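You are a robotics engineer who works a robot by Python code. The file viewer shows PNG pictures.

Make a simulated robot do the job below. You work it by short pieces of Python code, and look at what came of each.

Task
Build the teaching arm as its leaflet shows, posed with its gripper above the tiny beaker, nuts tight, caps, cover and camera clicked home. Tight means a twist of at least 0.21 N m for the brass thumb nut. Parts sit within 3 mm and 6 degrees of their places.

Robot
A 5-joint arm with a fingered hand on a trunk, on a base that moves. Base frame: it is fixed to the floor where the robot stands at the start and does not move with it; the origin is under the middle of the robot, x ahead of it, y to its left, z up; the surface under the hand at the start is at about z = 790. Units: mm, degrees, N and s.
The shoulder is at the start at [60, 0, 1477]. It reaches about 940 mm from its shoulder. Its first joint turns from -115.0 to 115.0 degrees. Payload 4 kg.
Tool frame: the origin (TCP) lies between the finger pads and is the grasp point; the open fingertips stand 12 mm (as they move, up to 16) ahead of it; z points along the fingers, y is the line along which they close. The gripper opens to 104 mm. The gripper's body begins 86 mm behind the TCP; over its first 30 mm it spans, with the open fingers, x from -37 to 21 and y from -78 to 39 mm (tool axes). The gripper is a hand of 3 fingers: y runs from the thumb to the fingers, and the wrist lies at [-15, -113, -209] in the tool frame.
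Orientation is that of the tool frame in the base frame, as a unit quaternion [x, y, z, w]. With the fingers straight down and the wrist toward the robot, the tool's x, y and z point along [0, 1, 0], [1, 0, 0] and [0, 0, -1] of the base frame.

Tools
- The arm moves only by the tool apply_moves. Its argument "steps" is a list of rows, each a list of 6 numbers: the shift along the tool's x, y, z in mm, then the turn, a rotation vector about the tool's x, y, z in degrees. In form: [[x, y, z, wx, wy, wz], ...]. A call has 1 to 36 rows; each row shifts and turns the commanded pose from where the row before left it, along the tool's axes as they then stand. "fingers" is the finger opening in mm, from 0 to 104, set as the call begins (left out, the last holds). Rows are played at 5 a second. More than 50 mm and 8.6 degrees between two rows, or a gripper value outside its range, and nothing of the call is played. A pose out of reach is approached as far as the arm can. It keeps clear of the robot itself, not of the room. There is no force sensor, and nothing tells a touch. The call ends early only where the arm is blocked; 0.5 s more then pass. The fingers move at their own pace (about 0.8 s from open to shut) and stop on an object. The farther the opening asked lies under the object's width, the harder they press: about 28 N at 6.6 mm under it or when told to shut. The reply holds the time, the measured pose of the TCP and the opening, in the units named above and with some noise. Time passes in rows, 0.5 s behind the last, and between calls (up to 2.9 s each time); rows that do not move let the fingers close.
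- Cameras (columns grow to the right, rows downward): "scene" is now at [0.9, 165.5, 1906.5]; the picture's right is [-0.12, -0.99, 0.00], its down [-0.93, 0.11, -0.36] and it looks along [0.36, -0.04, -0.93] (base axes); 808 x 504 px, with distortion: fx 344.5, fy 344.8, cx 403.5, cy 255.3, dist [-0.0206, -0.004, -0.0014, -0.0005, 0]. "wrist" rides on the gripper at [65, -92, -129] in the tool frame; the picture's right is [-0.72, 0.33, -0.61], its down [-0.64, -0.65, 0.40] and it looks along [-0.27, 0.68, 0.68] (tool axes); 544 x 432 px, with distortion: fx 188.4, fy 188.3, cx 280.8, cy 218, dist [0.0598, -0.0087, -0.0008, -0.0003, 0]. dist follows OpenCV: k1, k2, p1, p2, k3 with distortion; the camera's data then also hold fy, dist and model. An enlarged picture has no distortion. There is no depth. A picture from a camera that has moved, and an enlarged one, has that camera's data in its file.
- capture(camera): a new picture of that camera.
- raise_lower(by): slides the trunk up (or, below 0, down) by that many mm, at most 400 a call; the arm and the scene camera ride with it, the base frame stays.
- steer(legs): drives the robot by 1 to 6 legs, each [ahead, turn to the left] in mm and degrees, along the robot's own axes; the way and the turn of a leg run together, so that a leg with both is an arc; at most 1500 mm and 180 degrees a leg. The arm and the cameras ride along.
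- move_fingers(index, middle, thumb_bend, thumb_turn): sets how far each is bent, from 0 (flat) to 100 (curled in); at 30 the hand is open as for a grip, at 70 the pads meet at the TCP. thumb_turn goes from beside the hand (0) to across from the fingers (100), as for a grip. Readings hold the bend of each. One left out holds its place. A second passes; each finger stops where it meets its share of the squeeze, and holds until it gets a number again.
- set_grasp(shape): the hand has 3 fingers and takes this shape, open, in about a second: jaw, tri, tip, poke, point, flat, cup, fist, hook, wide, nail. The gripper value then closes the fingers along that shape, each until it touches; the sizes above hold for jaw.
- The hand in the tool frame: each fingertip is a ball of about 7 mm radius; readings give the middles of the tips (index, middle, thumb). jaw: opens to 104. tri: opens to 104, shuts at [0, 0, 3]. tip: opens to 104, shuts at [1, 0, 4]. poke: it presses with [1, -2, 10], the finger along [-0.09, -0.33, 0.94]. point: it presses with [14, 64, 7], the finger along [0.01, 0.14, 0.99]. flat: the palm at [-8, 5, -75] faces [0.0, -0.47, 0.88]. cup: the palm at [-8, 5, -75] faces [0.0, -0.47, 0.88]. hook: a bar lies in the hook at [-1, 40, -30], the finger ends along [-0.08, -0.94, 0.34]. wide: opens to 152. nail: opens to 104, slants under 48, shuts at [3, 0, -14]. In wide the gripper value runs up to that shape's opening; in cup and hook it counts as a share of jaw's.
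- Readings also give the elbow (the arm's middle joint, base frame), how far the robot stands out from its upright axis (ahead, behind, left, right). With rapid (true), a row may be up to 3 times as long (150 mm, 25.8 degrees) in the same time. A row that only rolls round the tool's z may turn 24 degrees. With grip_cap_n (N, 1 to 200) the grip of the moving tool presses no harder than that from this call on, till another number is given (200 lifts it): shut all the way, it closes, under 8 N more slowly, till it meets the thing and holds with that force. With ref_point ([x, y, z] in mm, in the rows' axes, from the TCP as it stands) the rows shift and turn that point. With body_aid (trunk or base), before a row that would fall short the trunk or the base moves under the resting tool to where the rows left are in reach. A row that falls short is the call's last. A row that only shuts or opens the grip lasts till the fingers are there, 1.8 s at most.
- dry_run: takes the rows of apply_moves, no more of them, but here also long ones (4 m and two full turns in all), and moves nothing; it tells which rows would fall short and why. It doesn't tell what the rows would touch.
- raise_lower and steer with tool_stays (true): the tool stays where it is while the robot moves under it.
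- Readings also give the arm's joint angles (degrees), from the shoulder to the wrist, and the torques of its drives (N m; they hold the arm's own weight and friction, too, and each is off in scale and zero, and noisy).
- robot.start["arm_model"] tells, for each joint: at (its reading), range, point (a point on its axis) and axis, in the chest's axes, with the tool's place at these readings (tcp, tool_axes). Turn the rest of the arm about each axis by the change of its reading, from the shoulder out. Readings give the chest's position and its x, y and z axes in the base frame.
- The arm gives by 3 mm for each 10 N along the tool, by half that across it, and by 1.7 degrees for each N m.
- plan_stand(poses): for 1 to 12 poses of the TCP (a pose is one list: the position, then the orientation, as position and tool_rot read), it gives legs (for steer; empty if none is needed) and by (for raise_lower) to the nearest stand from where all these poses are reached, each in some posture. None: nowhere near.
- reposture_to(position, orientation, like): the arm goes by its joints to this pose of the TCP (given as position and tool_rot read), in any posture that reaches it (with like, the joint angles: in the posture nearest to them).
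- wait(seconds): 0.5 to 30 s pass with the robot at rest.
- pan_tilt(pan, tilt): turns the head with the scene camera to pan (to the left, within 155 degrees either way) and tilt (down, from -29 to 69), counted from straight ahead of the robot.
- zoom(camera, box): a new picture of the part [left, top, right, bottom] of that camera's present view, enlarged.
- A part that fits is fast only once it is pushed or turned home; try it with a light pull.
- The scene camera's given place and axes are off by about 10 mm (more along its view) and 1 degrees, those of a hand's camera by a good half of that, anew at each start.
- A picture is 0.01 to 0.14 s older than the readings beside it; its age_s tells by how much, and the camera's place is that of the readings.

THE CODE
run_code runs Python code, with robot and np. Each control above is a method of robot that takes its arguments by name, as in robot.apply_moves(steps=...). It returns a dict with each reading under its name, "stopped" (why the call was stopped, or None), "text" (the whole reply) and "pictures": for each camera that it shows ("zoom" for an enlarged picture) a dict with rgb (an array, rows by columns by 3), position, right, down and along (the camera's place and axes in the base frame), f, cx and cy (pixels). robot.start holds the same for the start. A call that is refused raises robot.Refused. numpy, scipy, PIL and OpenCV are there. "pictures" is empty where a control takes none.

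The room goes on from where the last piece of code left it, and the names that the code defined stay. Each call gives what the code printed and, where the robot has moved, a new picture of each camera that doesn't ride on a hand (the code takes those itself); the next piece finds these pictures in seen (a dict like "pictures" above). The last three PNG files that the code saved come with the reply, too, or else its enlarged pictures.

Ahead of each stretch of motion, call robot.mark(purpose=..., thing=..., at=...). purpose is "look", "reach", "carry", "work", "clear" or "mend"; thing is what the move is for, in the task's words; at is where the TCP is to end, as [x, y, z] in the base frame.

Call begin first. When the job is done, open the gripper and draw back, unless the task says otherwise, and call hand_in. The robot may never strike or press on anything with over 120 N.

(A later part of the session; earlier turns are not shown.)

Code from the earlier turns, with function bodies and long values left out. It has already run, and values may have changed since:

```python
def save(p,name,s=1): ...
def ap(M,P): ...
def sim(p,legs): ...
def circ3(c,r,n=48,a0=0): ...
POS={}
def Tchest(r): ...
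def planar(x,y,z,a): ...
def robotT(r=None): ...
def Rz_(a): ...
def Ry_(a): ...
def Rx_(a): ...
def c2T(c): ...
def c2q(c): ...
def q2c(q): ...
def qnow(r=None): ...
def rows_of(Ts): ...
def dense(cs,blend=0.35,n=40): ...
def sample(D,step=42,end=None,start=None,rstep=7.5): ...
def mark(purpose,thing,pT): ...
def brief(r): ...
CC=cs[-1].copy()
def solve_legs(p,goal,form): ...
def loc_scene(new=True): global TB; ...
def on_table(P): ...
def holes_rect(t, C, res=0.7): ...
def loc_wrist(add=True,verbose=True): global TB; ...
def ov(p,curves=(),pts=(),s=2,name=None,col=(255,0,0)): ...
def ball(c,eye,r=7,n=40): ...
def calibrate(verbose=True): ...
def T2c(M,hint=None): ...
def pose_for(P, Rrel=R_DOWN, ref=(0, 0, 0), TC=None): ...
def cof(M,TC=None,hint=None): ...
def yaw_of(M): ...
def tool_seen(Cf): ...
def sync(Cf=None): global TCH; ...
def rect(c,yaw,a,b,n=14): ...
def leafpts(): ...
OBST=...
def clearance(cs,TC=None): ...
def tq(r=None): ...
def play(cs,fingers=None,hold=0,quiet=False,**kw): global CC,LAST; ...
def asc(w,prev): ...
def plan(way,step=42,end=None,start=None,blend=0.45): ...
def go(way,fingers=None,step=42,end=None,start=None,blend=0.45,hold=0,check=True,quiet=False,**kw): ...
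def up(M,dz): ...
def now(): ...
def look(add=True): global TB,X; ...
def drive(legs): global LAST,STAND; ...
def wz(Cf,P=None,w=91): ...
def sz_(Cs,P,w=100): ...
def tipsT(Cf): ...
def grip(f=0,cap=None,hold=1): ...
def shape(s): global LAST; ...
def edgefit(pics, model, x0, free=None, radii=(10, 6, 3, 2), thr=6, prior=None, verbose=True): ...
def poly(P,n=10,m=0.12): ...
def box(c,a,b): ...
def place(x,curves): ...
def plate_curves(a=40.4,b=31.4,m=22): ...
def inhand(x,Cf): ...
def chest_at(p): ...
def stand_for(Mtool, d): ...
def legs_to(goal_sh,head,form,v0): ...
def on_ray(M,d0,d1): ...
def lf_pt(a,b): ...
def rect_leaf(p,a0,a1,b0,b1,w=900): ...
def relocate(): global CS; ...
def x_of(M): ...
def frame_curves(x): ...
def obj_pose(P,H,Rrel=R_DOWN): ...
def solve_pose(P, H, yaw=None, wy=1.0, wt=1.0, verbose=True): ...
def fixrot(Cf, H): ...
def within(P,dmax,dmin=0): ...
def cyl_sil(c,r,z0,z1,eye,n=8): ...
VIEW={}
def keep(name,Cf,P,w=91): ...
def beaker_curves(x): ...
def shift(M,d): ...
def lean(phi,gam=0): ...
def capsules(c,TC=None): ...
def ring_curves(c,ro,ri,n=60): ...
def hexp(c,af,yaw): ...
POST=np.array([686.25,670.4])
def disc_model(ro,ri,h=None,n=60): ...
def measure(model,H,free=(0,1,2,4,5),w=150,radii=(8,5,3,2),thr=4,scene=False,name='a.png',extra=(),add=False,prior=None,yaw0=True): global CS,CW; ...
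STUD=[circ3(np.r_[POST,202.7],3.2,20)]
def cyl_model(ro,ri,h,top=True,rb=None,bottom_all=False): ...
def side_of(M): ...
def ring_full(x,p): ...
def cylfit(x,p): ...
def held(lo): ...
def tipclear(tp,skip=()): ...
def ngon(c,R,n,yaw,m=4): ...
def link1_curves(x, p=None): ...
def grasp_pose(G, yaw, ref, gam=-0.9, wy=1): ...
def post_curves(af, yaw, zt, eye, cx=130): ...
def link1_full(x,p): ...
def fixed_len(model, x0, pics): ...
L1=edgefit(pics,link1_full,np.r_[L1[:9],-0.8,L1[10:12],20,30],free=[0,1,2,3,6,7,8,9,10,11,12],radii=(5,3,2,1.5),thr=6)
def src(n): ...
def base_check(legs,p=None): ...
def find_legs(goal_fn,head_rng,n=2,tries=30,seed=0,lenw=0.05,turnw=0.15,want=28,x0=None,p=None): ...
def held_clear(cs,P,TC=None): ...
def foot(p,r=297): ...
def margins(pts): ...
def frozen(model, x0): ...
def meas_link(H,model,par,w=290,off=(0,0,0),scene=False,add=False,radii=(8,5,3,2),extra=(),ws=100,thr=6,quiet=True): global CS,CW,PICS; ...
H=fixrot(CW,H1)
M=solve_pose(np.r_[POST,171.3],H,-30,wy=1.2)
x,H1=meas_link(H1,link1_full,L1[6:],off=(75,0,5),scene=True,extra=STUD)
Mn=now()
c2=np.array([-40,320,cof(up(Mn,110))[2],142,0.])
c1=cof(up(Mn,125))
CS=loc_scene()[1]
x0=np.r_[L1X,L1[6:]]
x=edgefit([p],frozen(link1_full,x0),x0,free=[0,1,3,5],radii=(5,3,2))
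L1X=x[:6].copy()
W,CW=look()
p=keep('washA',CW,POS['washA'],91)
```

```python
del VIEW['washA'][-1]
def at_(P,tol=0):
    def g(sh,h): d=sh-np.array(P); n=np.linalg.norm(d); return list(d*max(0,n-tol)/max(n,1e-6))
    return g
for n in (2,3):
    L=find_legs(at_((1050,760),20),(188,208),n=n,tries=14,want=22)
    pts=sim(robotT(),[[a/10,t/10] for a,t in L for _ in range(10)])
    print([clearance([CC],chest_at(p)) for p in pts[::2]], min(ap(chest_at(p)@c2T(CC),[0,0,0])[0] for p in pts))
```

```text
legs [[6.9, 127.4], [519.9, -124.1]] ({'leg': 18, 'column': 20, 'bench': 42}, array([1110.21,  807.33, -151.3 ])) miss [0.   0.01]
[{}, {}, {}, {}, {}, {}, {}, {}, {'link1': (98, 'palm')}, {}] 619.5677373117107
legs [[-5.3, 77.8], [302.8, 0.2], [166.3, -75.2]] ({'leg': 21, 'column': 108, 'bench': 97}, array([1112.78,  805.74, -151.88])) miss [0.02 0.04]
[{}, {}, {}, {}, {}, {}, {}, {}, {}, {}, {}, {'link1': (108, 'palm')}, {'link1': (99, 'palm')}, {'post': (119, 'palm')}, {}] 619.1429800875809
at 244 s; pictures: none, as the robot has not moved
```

```python
Ld=[[0,78.5],[305,0],[185,-83]]; print(base_check(Ld))
mark('reach','steel washer',POS['washB'])
drive(Ld)
W,CW=relocate()
ov(W,[circ3(POS[k],18) for k in ('washA','washB')],name='a.png')
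p=keep('washB',CW,POS['washB'],91); ov(p,[circ3(POS[k],18) for k in ('washA','washB')],name='b.png')
p=keep('washA',CW,POS['washA'],91);
```

```text
({'leg': 16, 'column': 105, 'bench': 95}, array([1099.66,  790.86, -159.09]))
t 252.8 None {} [1089.96  788.15 -158.77]
grid 932 of 1870 rms mm 0.20
shift [-1.06  0.32] score 1.03 {'near': (64, 0), 'far': (14, 0), 'right': (24, 0), 'left': (4, 0)}
grid 346 of 453 rms mm 0.30
shift [ 0.41 -1.21] score 1.58 cam moved by [ 1.66 -0.72 -0.19] [-0.09  0.1   0.01] span [  0.  482.6] [ 762. 1143.]
sync shift [-1.59 -3.27 -2.29] rot [-0.11 -0.18  0.27]
robot [1090.15  787.34 -158.76] res [[-0.   -0.01 -0.   -0.88  0.76 -0.51]
 [-0.09  0.03 -0.09  0.25 -0.27  0.09]]
at 253 s; pictures: scene, a.png, b.png
```

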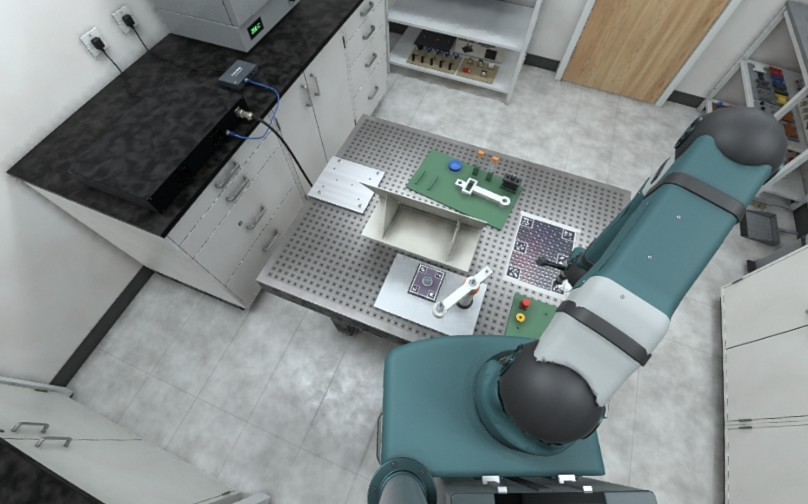

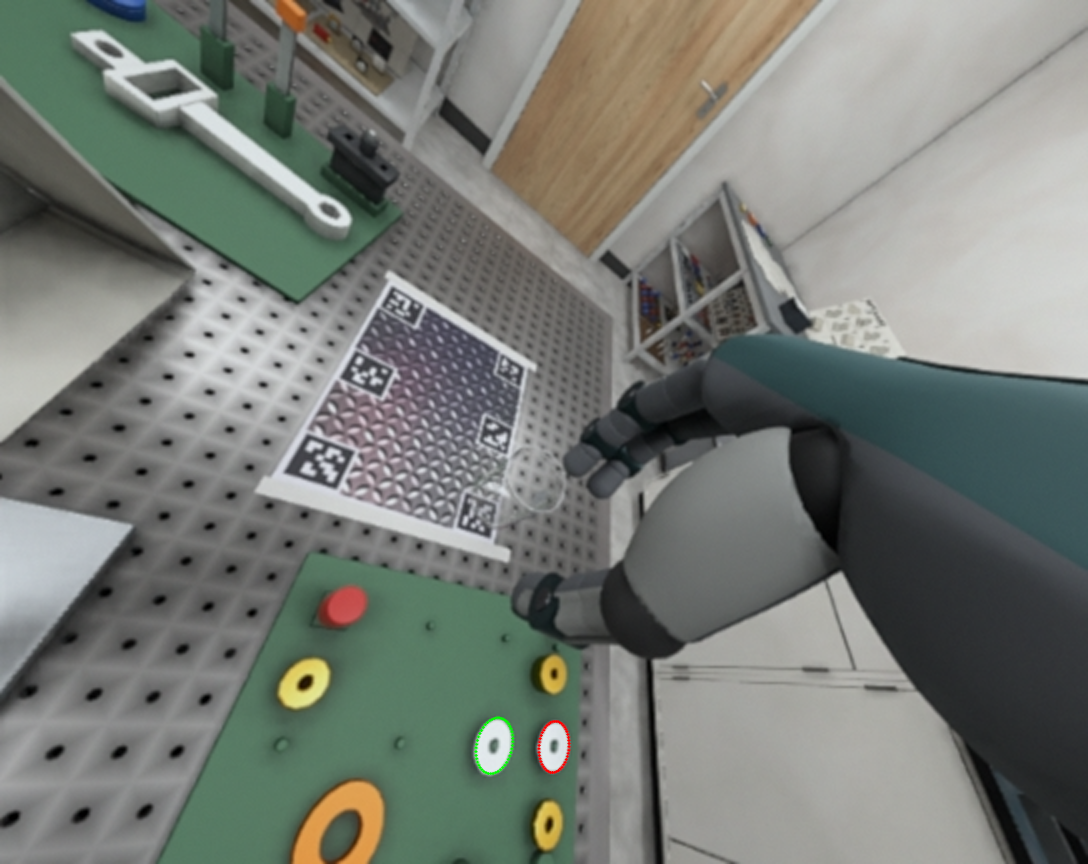

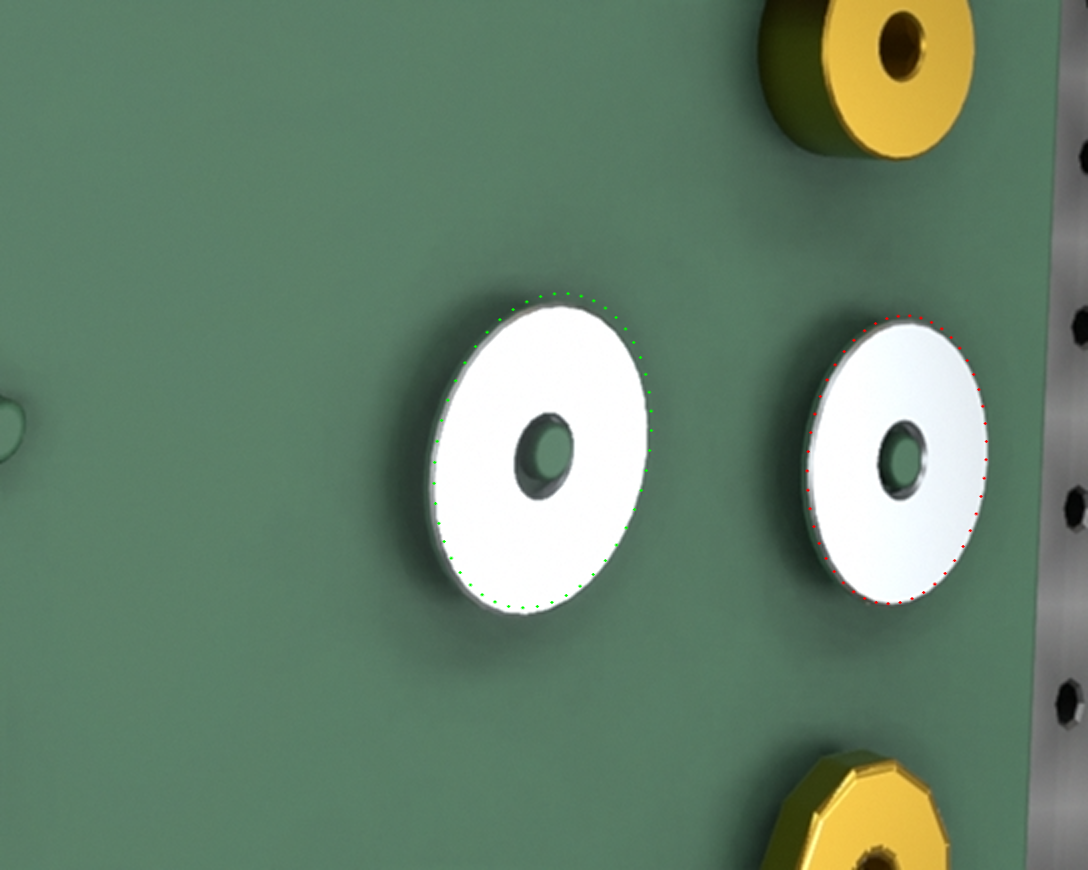

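```python
def wm(x): return [circ3(x[:3],x[3],50),circ3(x[:3],x[4],24)]
for k in ('washA','washB'):
    pics=[VIEW[k][-1],VIEW['S_'+k][-1]]
    x=edgefit(pics,wm,np.r_[POS[k],17.5,5.2],radii=(10,6,3,2)); POS[k]=x[:3].copy(); WR=x[3:]
ov(pics[0],wm(x),name='a.png'); ov(pics[1],wm(x),name='b.png',s=1.5)
REFJ=np.array([-1.7,-0.8,3.5])
G=np.r_[POS['washB'][:2],18.2]; Mg=pose_for(G,lean(0,-0.9),REFJ); print(cof(Mg),yaw_of(Mg))
tipclear(ap(Mg,[[6,33,3.7],[-11,33,3.3],[0,-35,3.4]]),skip=('washB',))
```

```text
fit [ 704.46 1088.76   19.89   17.43    4.99] inl 141 / 148 sd [0.03 0.03 0.06 0.02 0.04]
fit [ 705.91 1022.85   19.69   17.49    4.96] inl 140 / 148 sd [0.03 0.03 0.06 0.02 0.03]
[ -61.65  301.63 -457.85  142.1    -0.  ] 139.59531979115758
tip [ 675. 1039.   19.] weight 27.9
tip [ 686. 1052.   19.] washA 23.2
tip [731. 999.  18.] ringA 56.5
at 253 s; pictures: a.png, b.png
```

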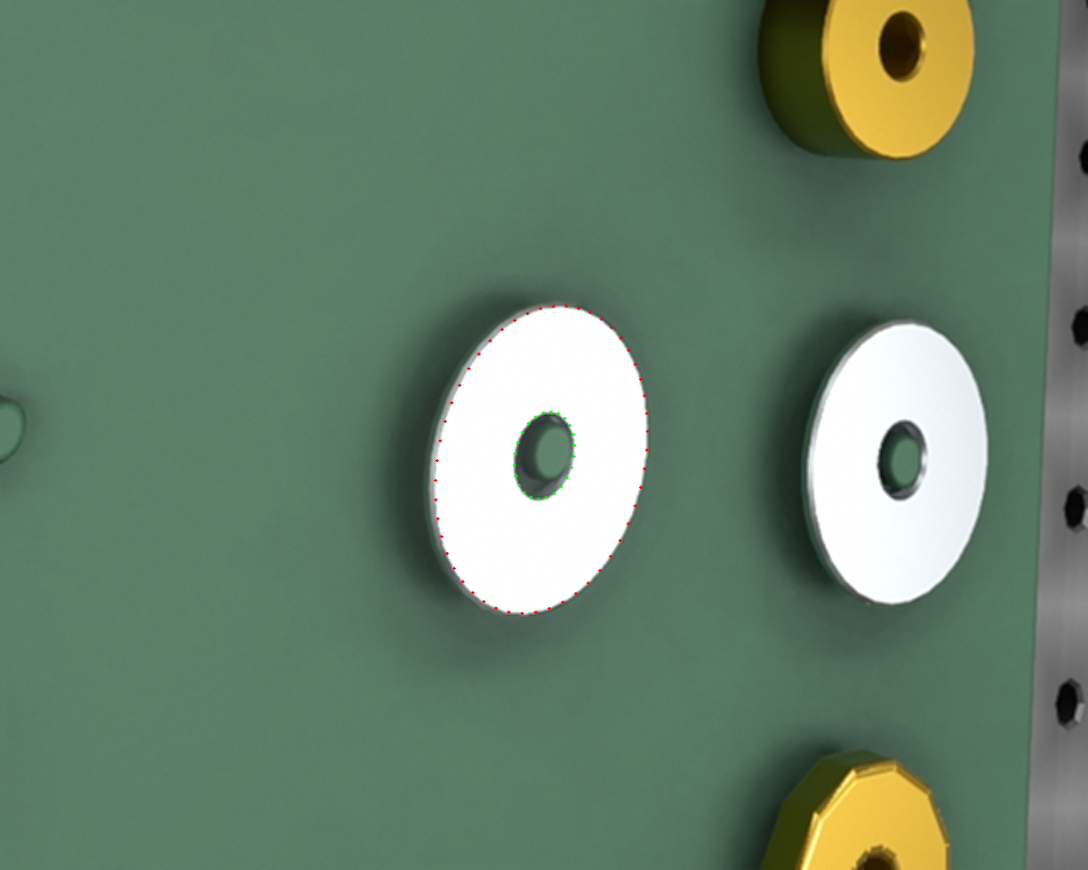

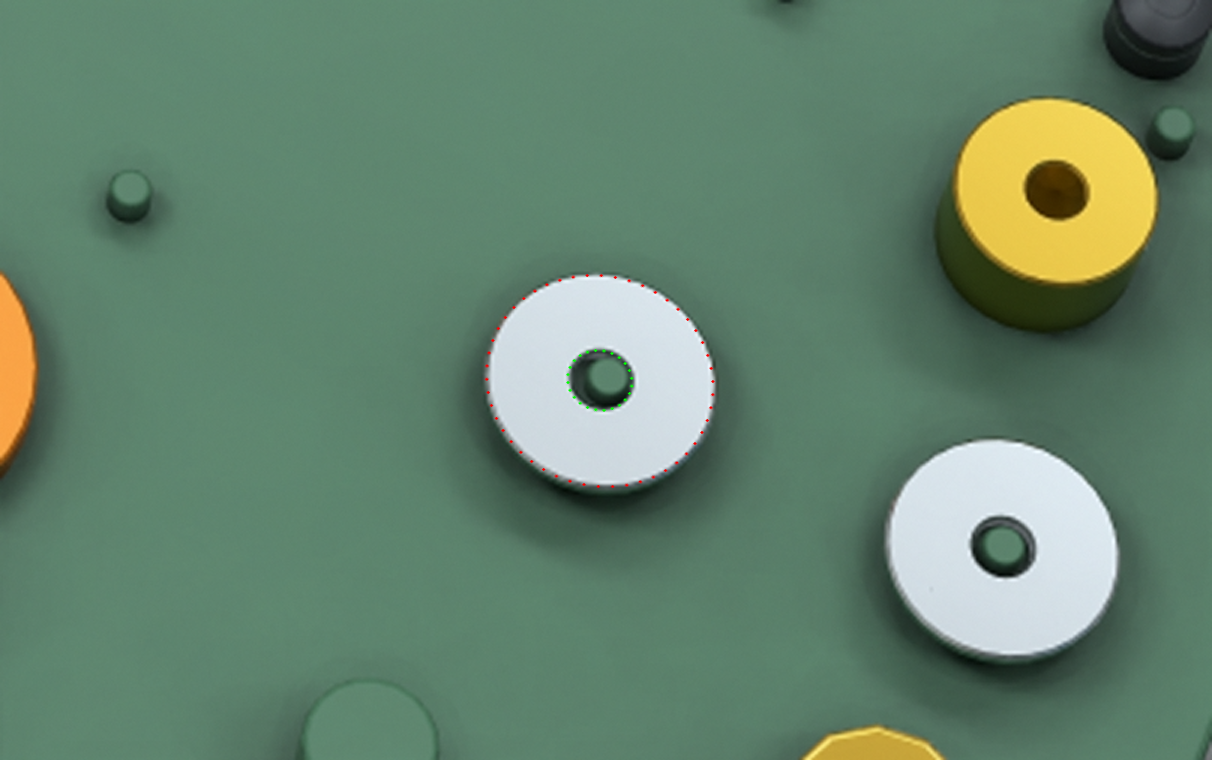

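```python
mark('reach','steel washer',Mg[:3,3])
go([up(Mg,90),up(Mg,20)],fingers=46,step=45,end=12,hold=1,grip_cap_n=5.)
W,CW=look()
p=keep('washB',CW,POS['washB'],120)
x=edgefit([p,VIEW['washB'][-2],VIEW['S_washB'][-1]],wm,np.r_[POS['washB'],WR],radii=(8,4,2)); 
ov(p,wm(x),name='a.png'); print(tipsT(CW))
```

```text
clear {}
t 254.9 rows 9 gap 46.1 dq [-0.35  0.21  0.09 -0.21  0.2 ] tq [  0.36 -11.52  -0.01  -0.8    0.02] tips [[6.0, 29.8, 4.2], [-11.1, 30.6, 4.0], [0.0, -31.2, 3.3]]
grid 52 of 61 rms mm 0.10
shift [-1.68  1.6 ] score 1.88 cam moved by [-1.63  0.41  0.27] [ 0.02 -0.03 -0.14] span [355.6 863.6] [ 685.8 1143. ]
sync shift [-0.72 -4.06 -2.63] rot [-0.05 -0.1   0.19]
fit [ 705.92 1022.85   19.48   17.48    5.  ] inl 196 / 222 sd [0.02 0.03 0.05 0.02 0.02]
[[ 677.64 1036.12   37.64]
 [ 688.08 1049.69   37.86]
 [ 728.1  1001.31   37.7 ]]
at 255 s; pictures: scene, a.png
```

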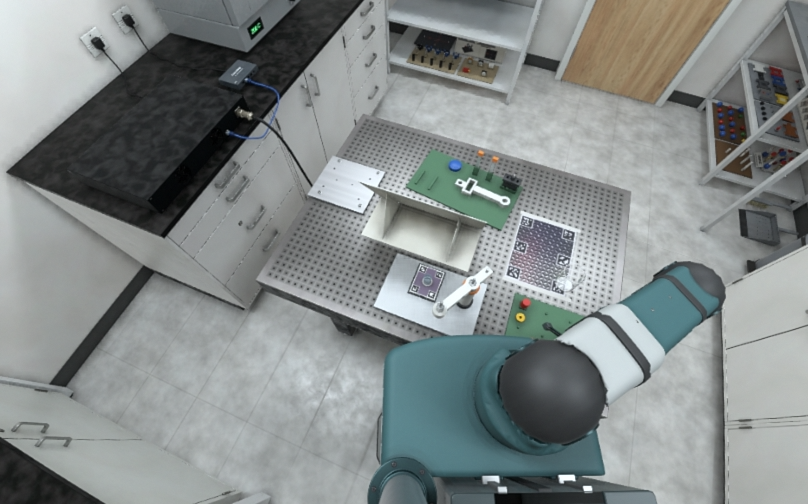

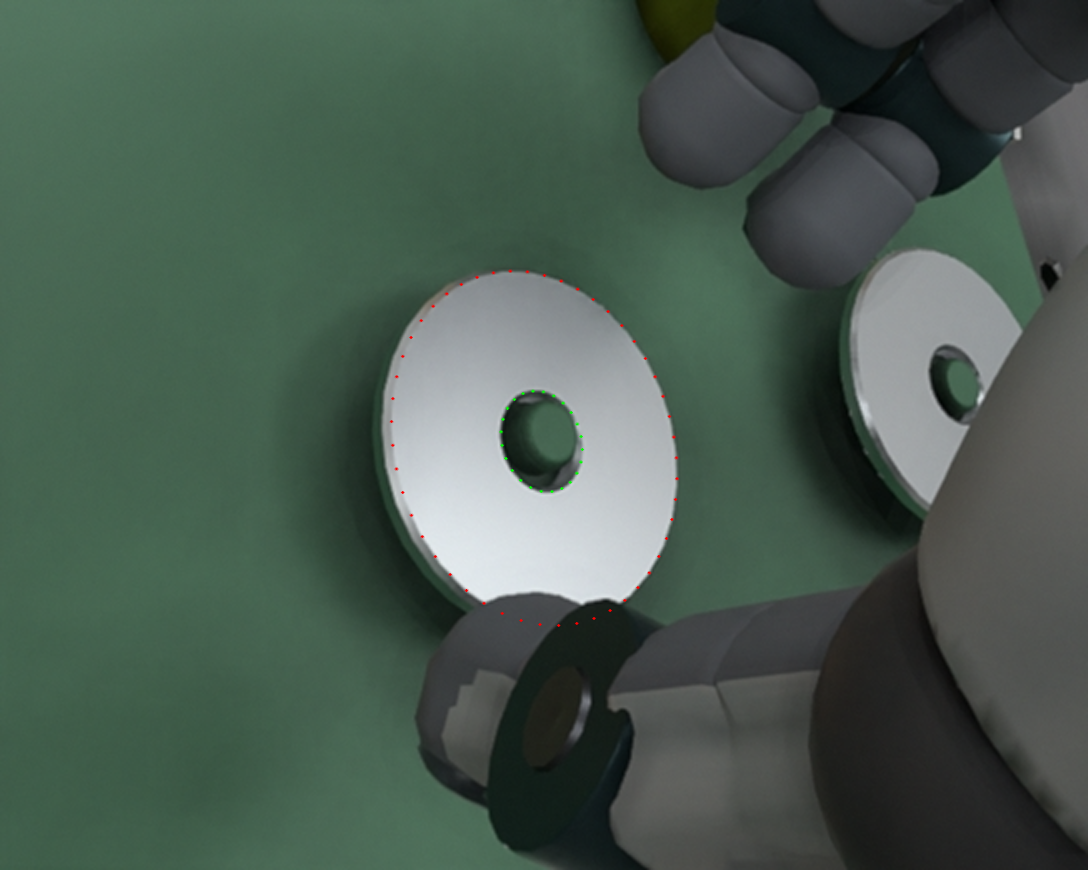

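```python
POS['washB']=x[:3].copy()
G=np.r_[POS['washB'][:2],18.0]; Mg=pose_for(G,lean(0,-0.9),REFJ)
go([Mg],step=12,end=4)
grip(22,cap=6,hold=5)
W,CW=look(False); print(tipsT(CW))
Hw=inhand(np.r_[POS['washB'],0,0,0],CW); print(x_of(Hw))
mark('carry','steel washer',np.r_[POST,178])
go([up(now(),16)],step=8,end=5,start=4,hold=1); held(20)
wmod=disc_model(17.5,5.0)
x,Hw=measure(wmod,Hw,w=120); print(x_of(Hw))
```

```text
clear {}
t 255.9 rows 3 gap 46.1 dq [-0.4   0.12  0.14 -0.16  0.2 ] tq [ -0.17 -11.66   0.14  -0.8    0.09] tips [[6.0, 29.8, 4.2], [-11.1, 30.6, 4.0], [0.0, -31.2, 3.3]]
t 257.6 rows 5 gap 30.4 dq [-0.4   0.12  0.24 -0.26  0.2 ] tq [ -0.1  -11.89   0.3   -0.68   0.08] tips [[5.9, 22.4, 3.4], [-10.5, 22.0, 4.0], [0.2, -22.3, 2.2]]
grid 40 of 45 rms mm 0.18
shift [0.58 0.39] score 1.88 cam moved by [-0.41  1.42 -0.81] [-0.08  0.07 -0.07] span [ 406.4 1041.4] [ 838.2 1143. ]
sync shift [-0.68 -4.03 -2.57] rot [-0.05 -0.06  0.31]
[[ 683.33 1032.04   18.39]
 [ 694.21 1044.32   17.79]
 [ 721.17 1007.55   18.95]]
[ -1.65  -0.77   1.98  49.83   0.53 179.37]
clear {}
t 258.6 rows 4 gap 30.2 dq [-0.4   0.16  0.18 -0.33  0.2 ] tq [ -0.14 -12.11   0.33  -0.82   0.04] tips [[5.9, 22.4, 3.4], [-10.5, 22.0, 4.0], [0.2, -22.3, 2.2]]
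grid 40 of 48 rms mm 0.10
shift [1.25 0.23] score 1.86 cam moved by [-0.38  0.17 -0.34] [-0.02 -0.06 -0.11] span [ 381.  1041.4] [ 584.2 1143. ]
sync shift [-0.53 -4.3  -2.45] rot [ 0.02 -0.08  0.26]
fit [ 705.41 1022.03   37.98   -0.05   -1.98   -1.26] inl 72 / 100 sd [0.09 0.4  0.43 0.29 0.3 ]
[ -0.81  -0.59  -0.4   49.85   2.58 178.13]
at 259 s; pictures: scene, a.png
```

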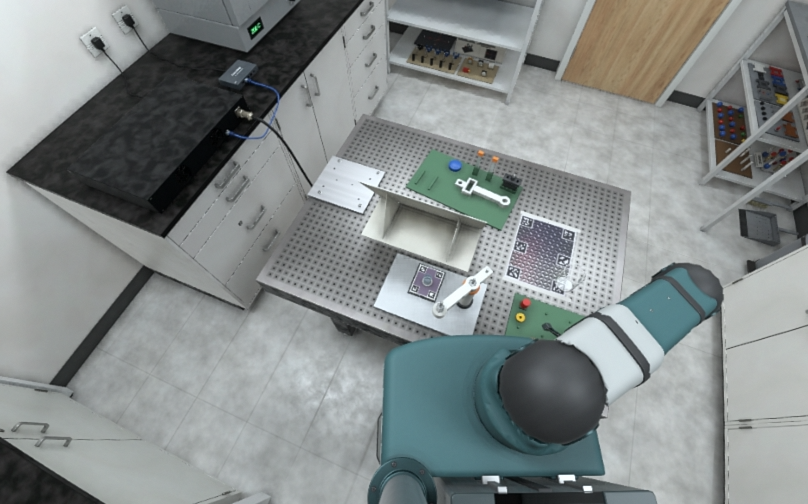

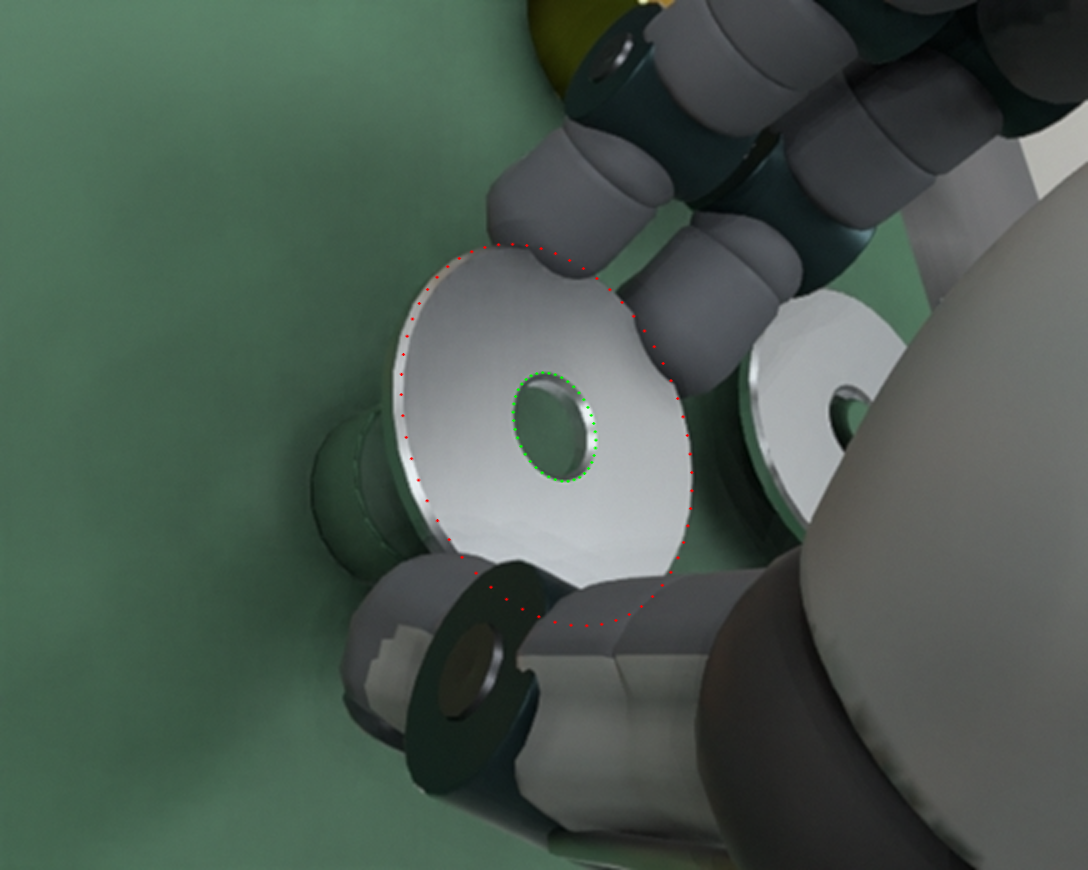

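```python
Hw0=Hw.copy(); Hw[:3,3]=[-1.3,-0.7,1.0]
Mt=pose_for(np.r_[POST,202.7+14],lean(0,-0.9),Hw[:3,3]); print(cof(Mt),c2q(cof(Mt)))
mark('carry','steel washer',up(Mt,-35)[:3,3])
ca=cof(up(now(),150)); cb=cof(up(Mt,35)); cm=(ca+cb)/2; cm[2]=cb[2]+5
go([ca,cm,cb,Mt],step=32,start=10,end=8,hold=1); held(20)
x,Hw=measure(wmod,Hw,w=120,scene=True,extra=STUD,add=True); print(x_of(Hw))
```

```text
[  -8.72  241.97 -261.65  142.1    -0.  ] [  8.72  69.53 130.95 -58.38  -0.  ]
clear {'leaflet': (111, 'palm'), 'post': (63, 'palm'), 'link1': (77, 'palm')}
t 263.0 rows 20 gap 29.7 dq [-0.62 -0.33  0.15  0.38  0.3 ] tq [  0.07 -10.56   1.03  -0.66   0.04] tips [[5.9, 22.4, 3.4], [-10.5, 22.0, 4.0], [0.0, -22.4, 2.6]]
grid 100 of 189 rms mm 0.21
shift [-0.89 -0.12] score 1.28 cam moved by [-0.76  0.74  0.11] [-0.05 -0.02  0.06] span [203.2 152.4] [ 838.2 1092.2]
sync shift [ 0.48 -4.88 -0.23] rot [-0.06 -0.14  0.41]
grid 671 of 1244 rms mm 0.18
shift [0.07 0.48] score 1.15 {'near': (46, 0), 'far': (14, 1), 'right': (24, 0), 'left': (17, 1)}
fit [685.68 669.9  218.63  53.09  -0.06  -2.08] inl 94 / 200 sd [0.12 0.06 0.15 0.21 0.33]
[ -1.57   0.47   1.3   49.83   0.49 177.27]
at 263 s; pictures: scene, a.png, b.png
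```

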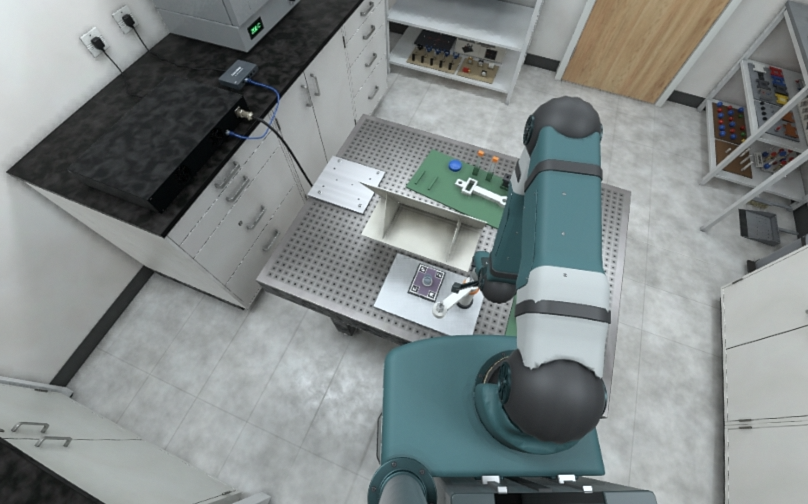

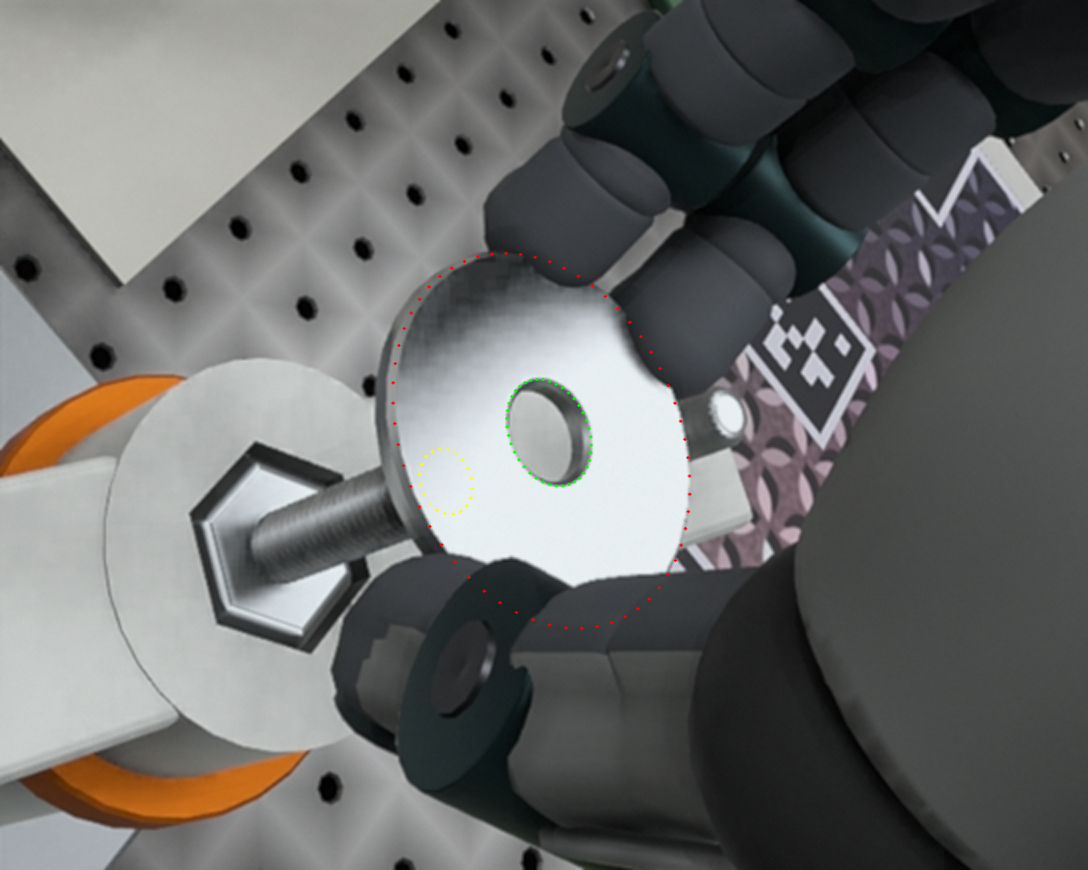

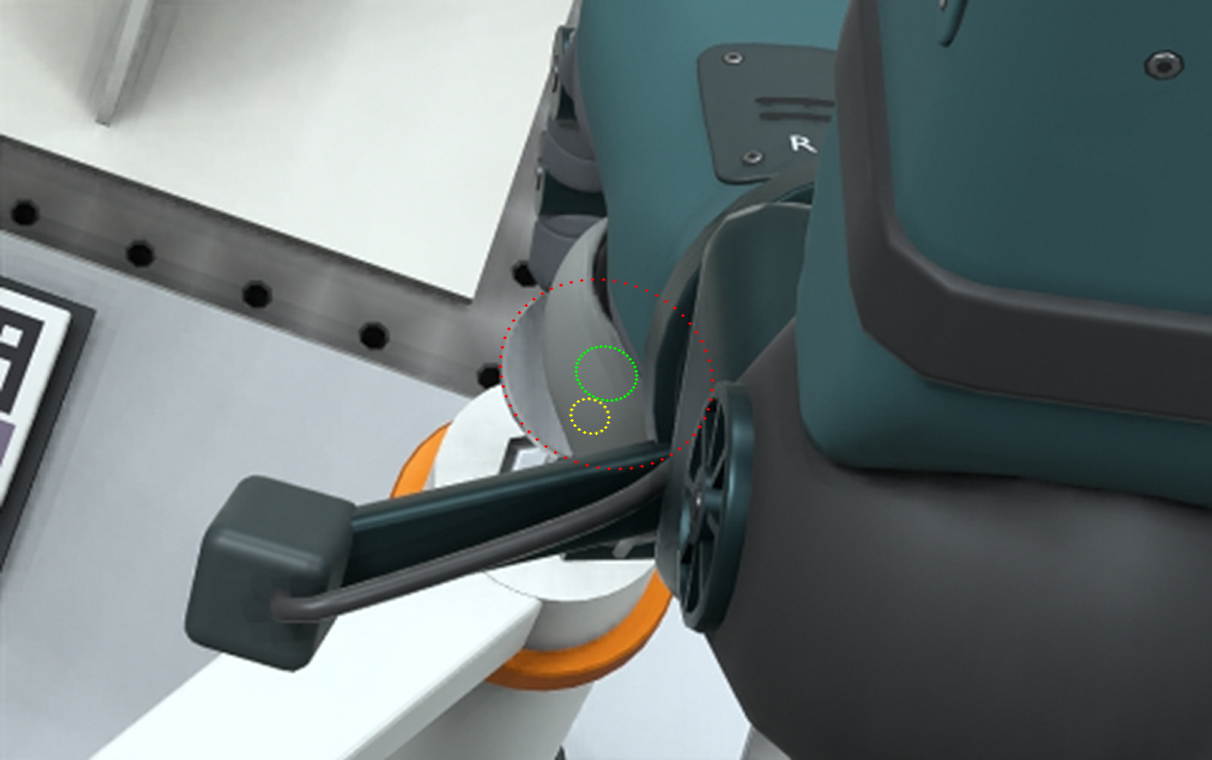

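```python
d=np.r_[POST-x[:2],0]; M1=shift(now(),d); M1=pose_for(ap(M1,Hw[:3,3]),lean(0,-0.9),Hw[:3,3]); z0=x[2]
go([up(M1,209-z0),up(M1,201-z0)],step=6,end=3,hold=1,check=False); held(20)
x,Hw1=measure(wmod,Hw,w=120,extra=STUD); print(x_of(Hw1))
```

```text
t 264.2 rows 5 gap 29.7 dq [-0.58 -0.18  0.1   0.19  0.3 ] tq [ -0.51 -10.67   1.25  -0.85   0.1 ] tips [[5.9, 22.4, 3.4], [-10.5, 22.0, 4.0], [0.0, -22.4, 2.6]]
grid 94 of 174 rms mm 0.24
shift [ 0.48 -0.06] score 1.23 cam moved by [ 0.71  0.46 -0.04] [-0.09  0.03  0.05] span [203.2 177.8] [ 838.2 1066.8]
sync shift [ 1.16 -4.64 -1.22] rot [-0.04 -0.13  0.45]
fit [685.51 671.44 198.25  53.07   1.1   -1.  ] inl 72 / 100 sd [0.23 0.1  0.27 0.23 0.23]
[ -2.66   1.85   3.08  49.82  -0.65 178.37]
at 264 s; pictures: scene, a.png
```

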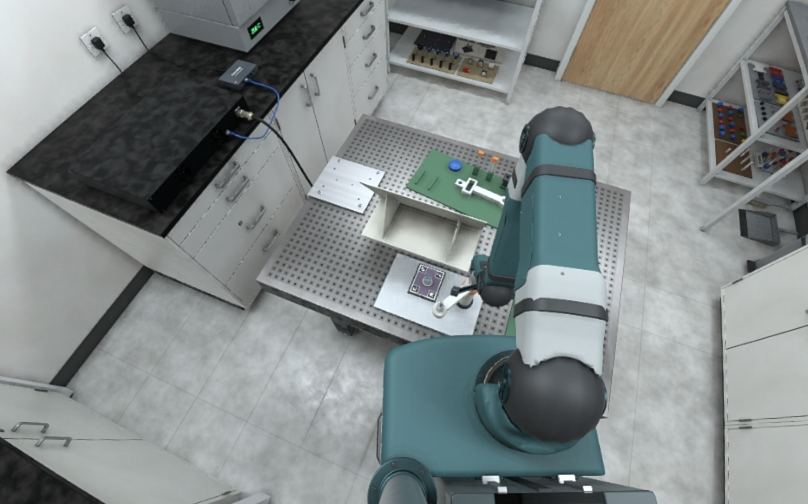

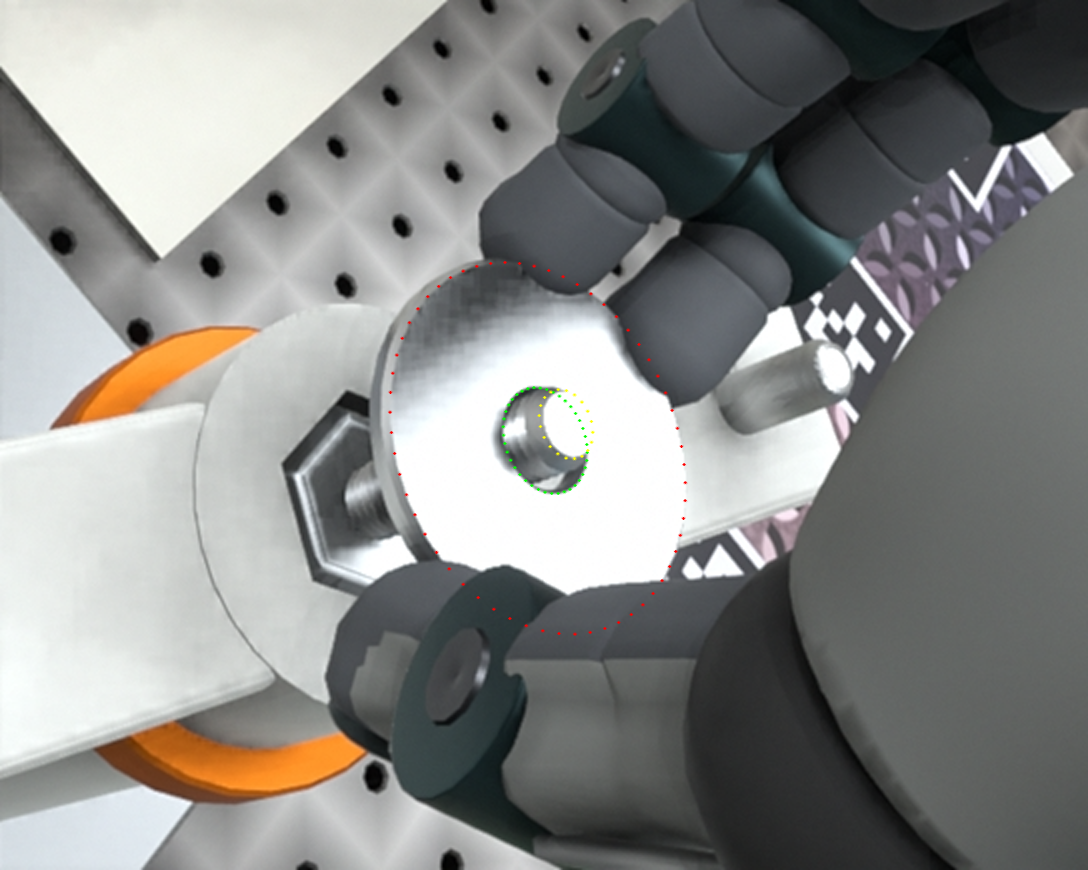

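```python
zt=tipsT(CW)[:,2]; print(zt)
M2=up(now(),181.6-zt.mean())
go([M2],step=9,end=4,check=False); held(20)
mark('clear','steel washer',up(M2,50)[:3,3])
play([CC],fingers=44,hold=2)
W,CW=look(False); p=wz(CW,np.r_[POST,177],120)
x=edgefit([p],lambda x:[circ3(x[:3],17.5,50),circ3(x[:3],5,24)],np.r_[POST,176.5],radii=(8,4,2)); ov(p,[circ3(x[:3],17.5,50),circ3(x[:3],5,24)]+STUD,name='a.png')
print(tipsT(CW))
p=VIEW['nutB'][-1]; 
Mg=pose_for(np.r_[POS['nutB'][:2],19],lean(30),[0.5,0,3.5]); print(yaw_of(Mg),cof(Mg))
tp=ap(Mg,[[0.5,27,3.5],[0.5,-27,3.5]]); tipclear(tp,skip=('nutB',))
ov(p,[ball(t,p['position']) for t in tp],name='b.png')
```

```text
[198.22 197.59 198.4 ]
t 265.4 rows 3 gap 29.5 dq [-0.48 -0.12  0.05  0.27  0.2 ] tq [  0.56 -11.25   1.57  -0.77  -0.01] tips [[5.9, 22.4, 3.4], [-10.8, 21.9, 2.9], [0.7, -23.5, 2.6]]
t 266.6 rows 2 gap 43.1 dq [-0.48 -0.12  0.05  0.27  0.2 ] tq [ -0.1  -11.15   1.4   -0.73   0.09] tips [[6.1, 28.8, 3.7], [-10.1, 28.9, 4.0], [-0.8, -29.7, 3.0]]
grid 80 of 173 rms mm 0.26
shift [-0.4  -0.21] score 1.02 cam moved by [0.34 0.61 0.37] [-0.05  0.07  0.09] span [203.2 203.2] [ 838.2 1041.4]
sync shift [ 0.64 -4.11 -1.68] rot [-0.01 -0.11  0.43]
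fit [686.65 670.66 176.05] inl 65 / 74 sd [0.15 0.08 0.19]
[[660.56 657.43 181.08]
 [656.85 673.2  180.77]
 [716.06 677.2  180.96]]
125.26267362012257 [ -42.4   210.31 -492.13  133.76   43.81]
tip [659. 883.  19.] cam 24.4
tip [690. 839.  19.] peg2 26.8
at 267 s; pictures: scene, a.png, b.png
```

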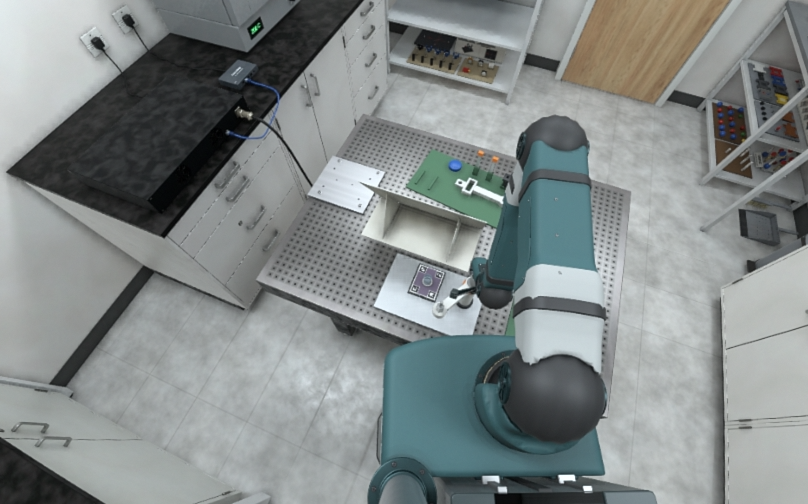

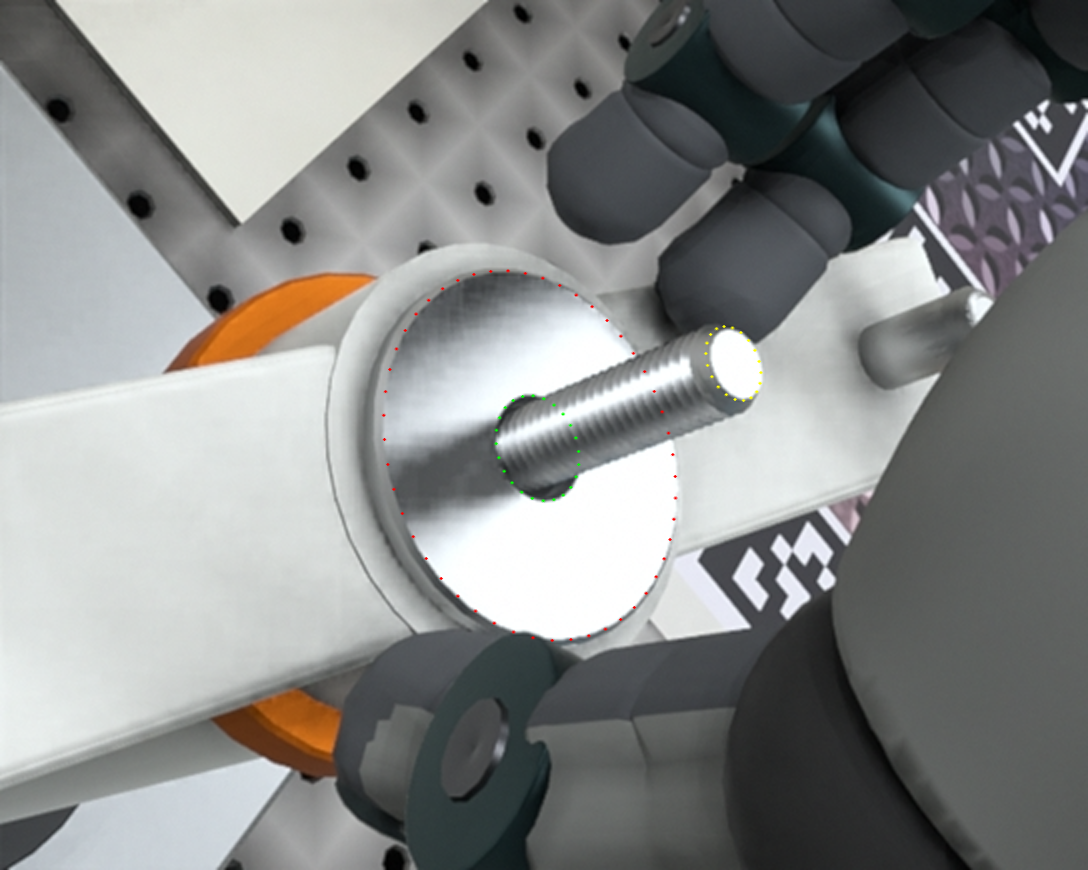

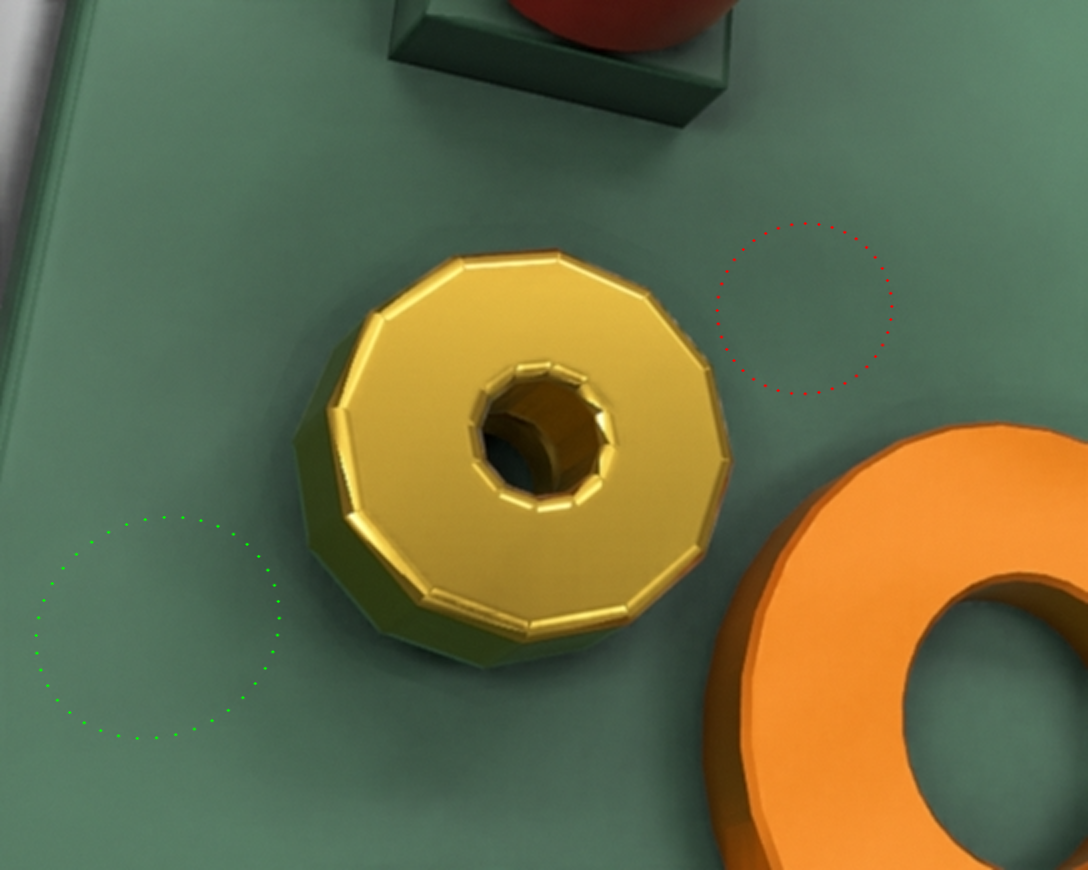

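```python
OBST['post']=np.array([[POST[0],POST[1],z] for z in range(20,204,7)]+[[POST[0]+20*np.cos(a),POST[1]+20*np.sin(a),z] for a in np.arange(8)*np.pi/4 for z in range(20,180,22)])
REFT=np.array([0.5,0,3.5])
Mg=pose_for(np.r_[POS['nutB'][:2],19],lean(30),REFT)
mark('reach','brass thumb nut',Mg[:3,3])
ca=cof(up(now(),62)); cb=cof(up(Mg,200)); 
go([ca,cb,up(Mg,55)],step=45,start=14,end=14)
shape('tip')
W,CW=look()
p=keep('nutB',CW,POS['nutB'],91)
def nutm(x): return place(x[:6],ngon([0,0,0],x[6],12,0)+[circ3([0,0,0],x[7],24)])
best=None
for a in (0,10,20):
    x=edgefit([p],nutm,np.r_[POS['nutB'],a,0,0,14.6,4.9],free=[0,1,3],radii=(10,5,3,2))
ov(p,nutm(x),name='a.png')
```

```text
clear {'leaflet': (110, 'palm'), 'post': (24, 'palm'), 'link1': (48, 'palm')}
t 270.1 rows 15 gap 42.9 dq [-0.3   0.57 -0.49  0.07 -0.01] tq [ -0.01 -10.44   1.71  -0.8   -0.02] tips [[6.1, 28.8, 3.7], [-10.1, 28.9, 4.0], [-0.8, -29.7, 3.0]]
tip t 271.0 gap 98.8 tips [[0.0, 58.2, 2.2], [-9.4, -2.9, -44.8], [-0.4, -59.2, 1.8]]
grid 109 of 165 rms mm 0.25
shift [1.69 1.48] score 1.72 cam moved by [ 1.29  1.18 -0.15] [-0.   -0.01 -0.04] span [228.6 660.4] [ 736.6 1143. ]
sync shift [-0.11 -2.75 -3.34] rot [ 0.09 -0.22  0.43]
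fit [674.28 861.11  22.2    1.65   0.     0.    14.6    4.9 ] inl 55 / 72 sd [0.03 0.03 0.59]
fit [674.25 861.07  22.2   -0.69   0.     0.    14.6    4.9 ] inl 53 / 72 sd [0.03 0.03 0.8 ]
fit [674.28 861.1   22.2   32.84   0.     0.    14.6    4.9 ] inl 57 / 72 sd [0.03 0.03 0.65]
at 271 s; pictures: scene, a.png
```

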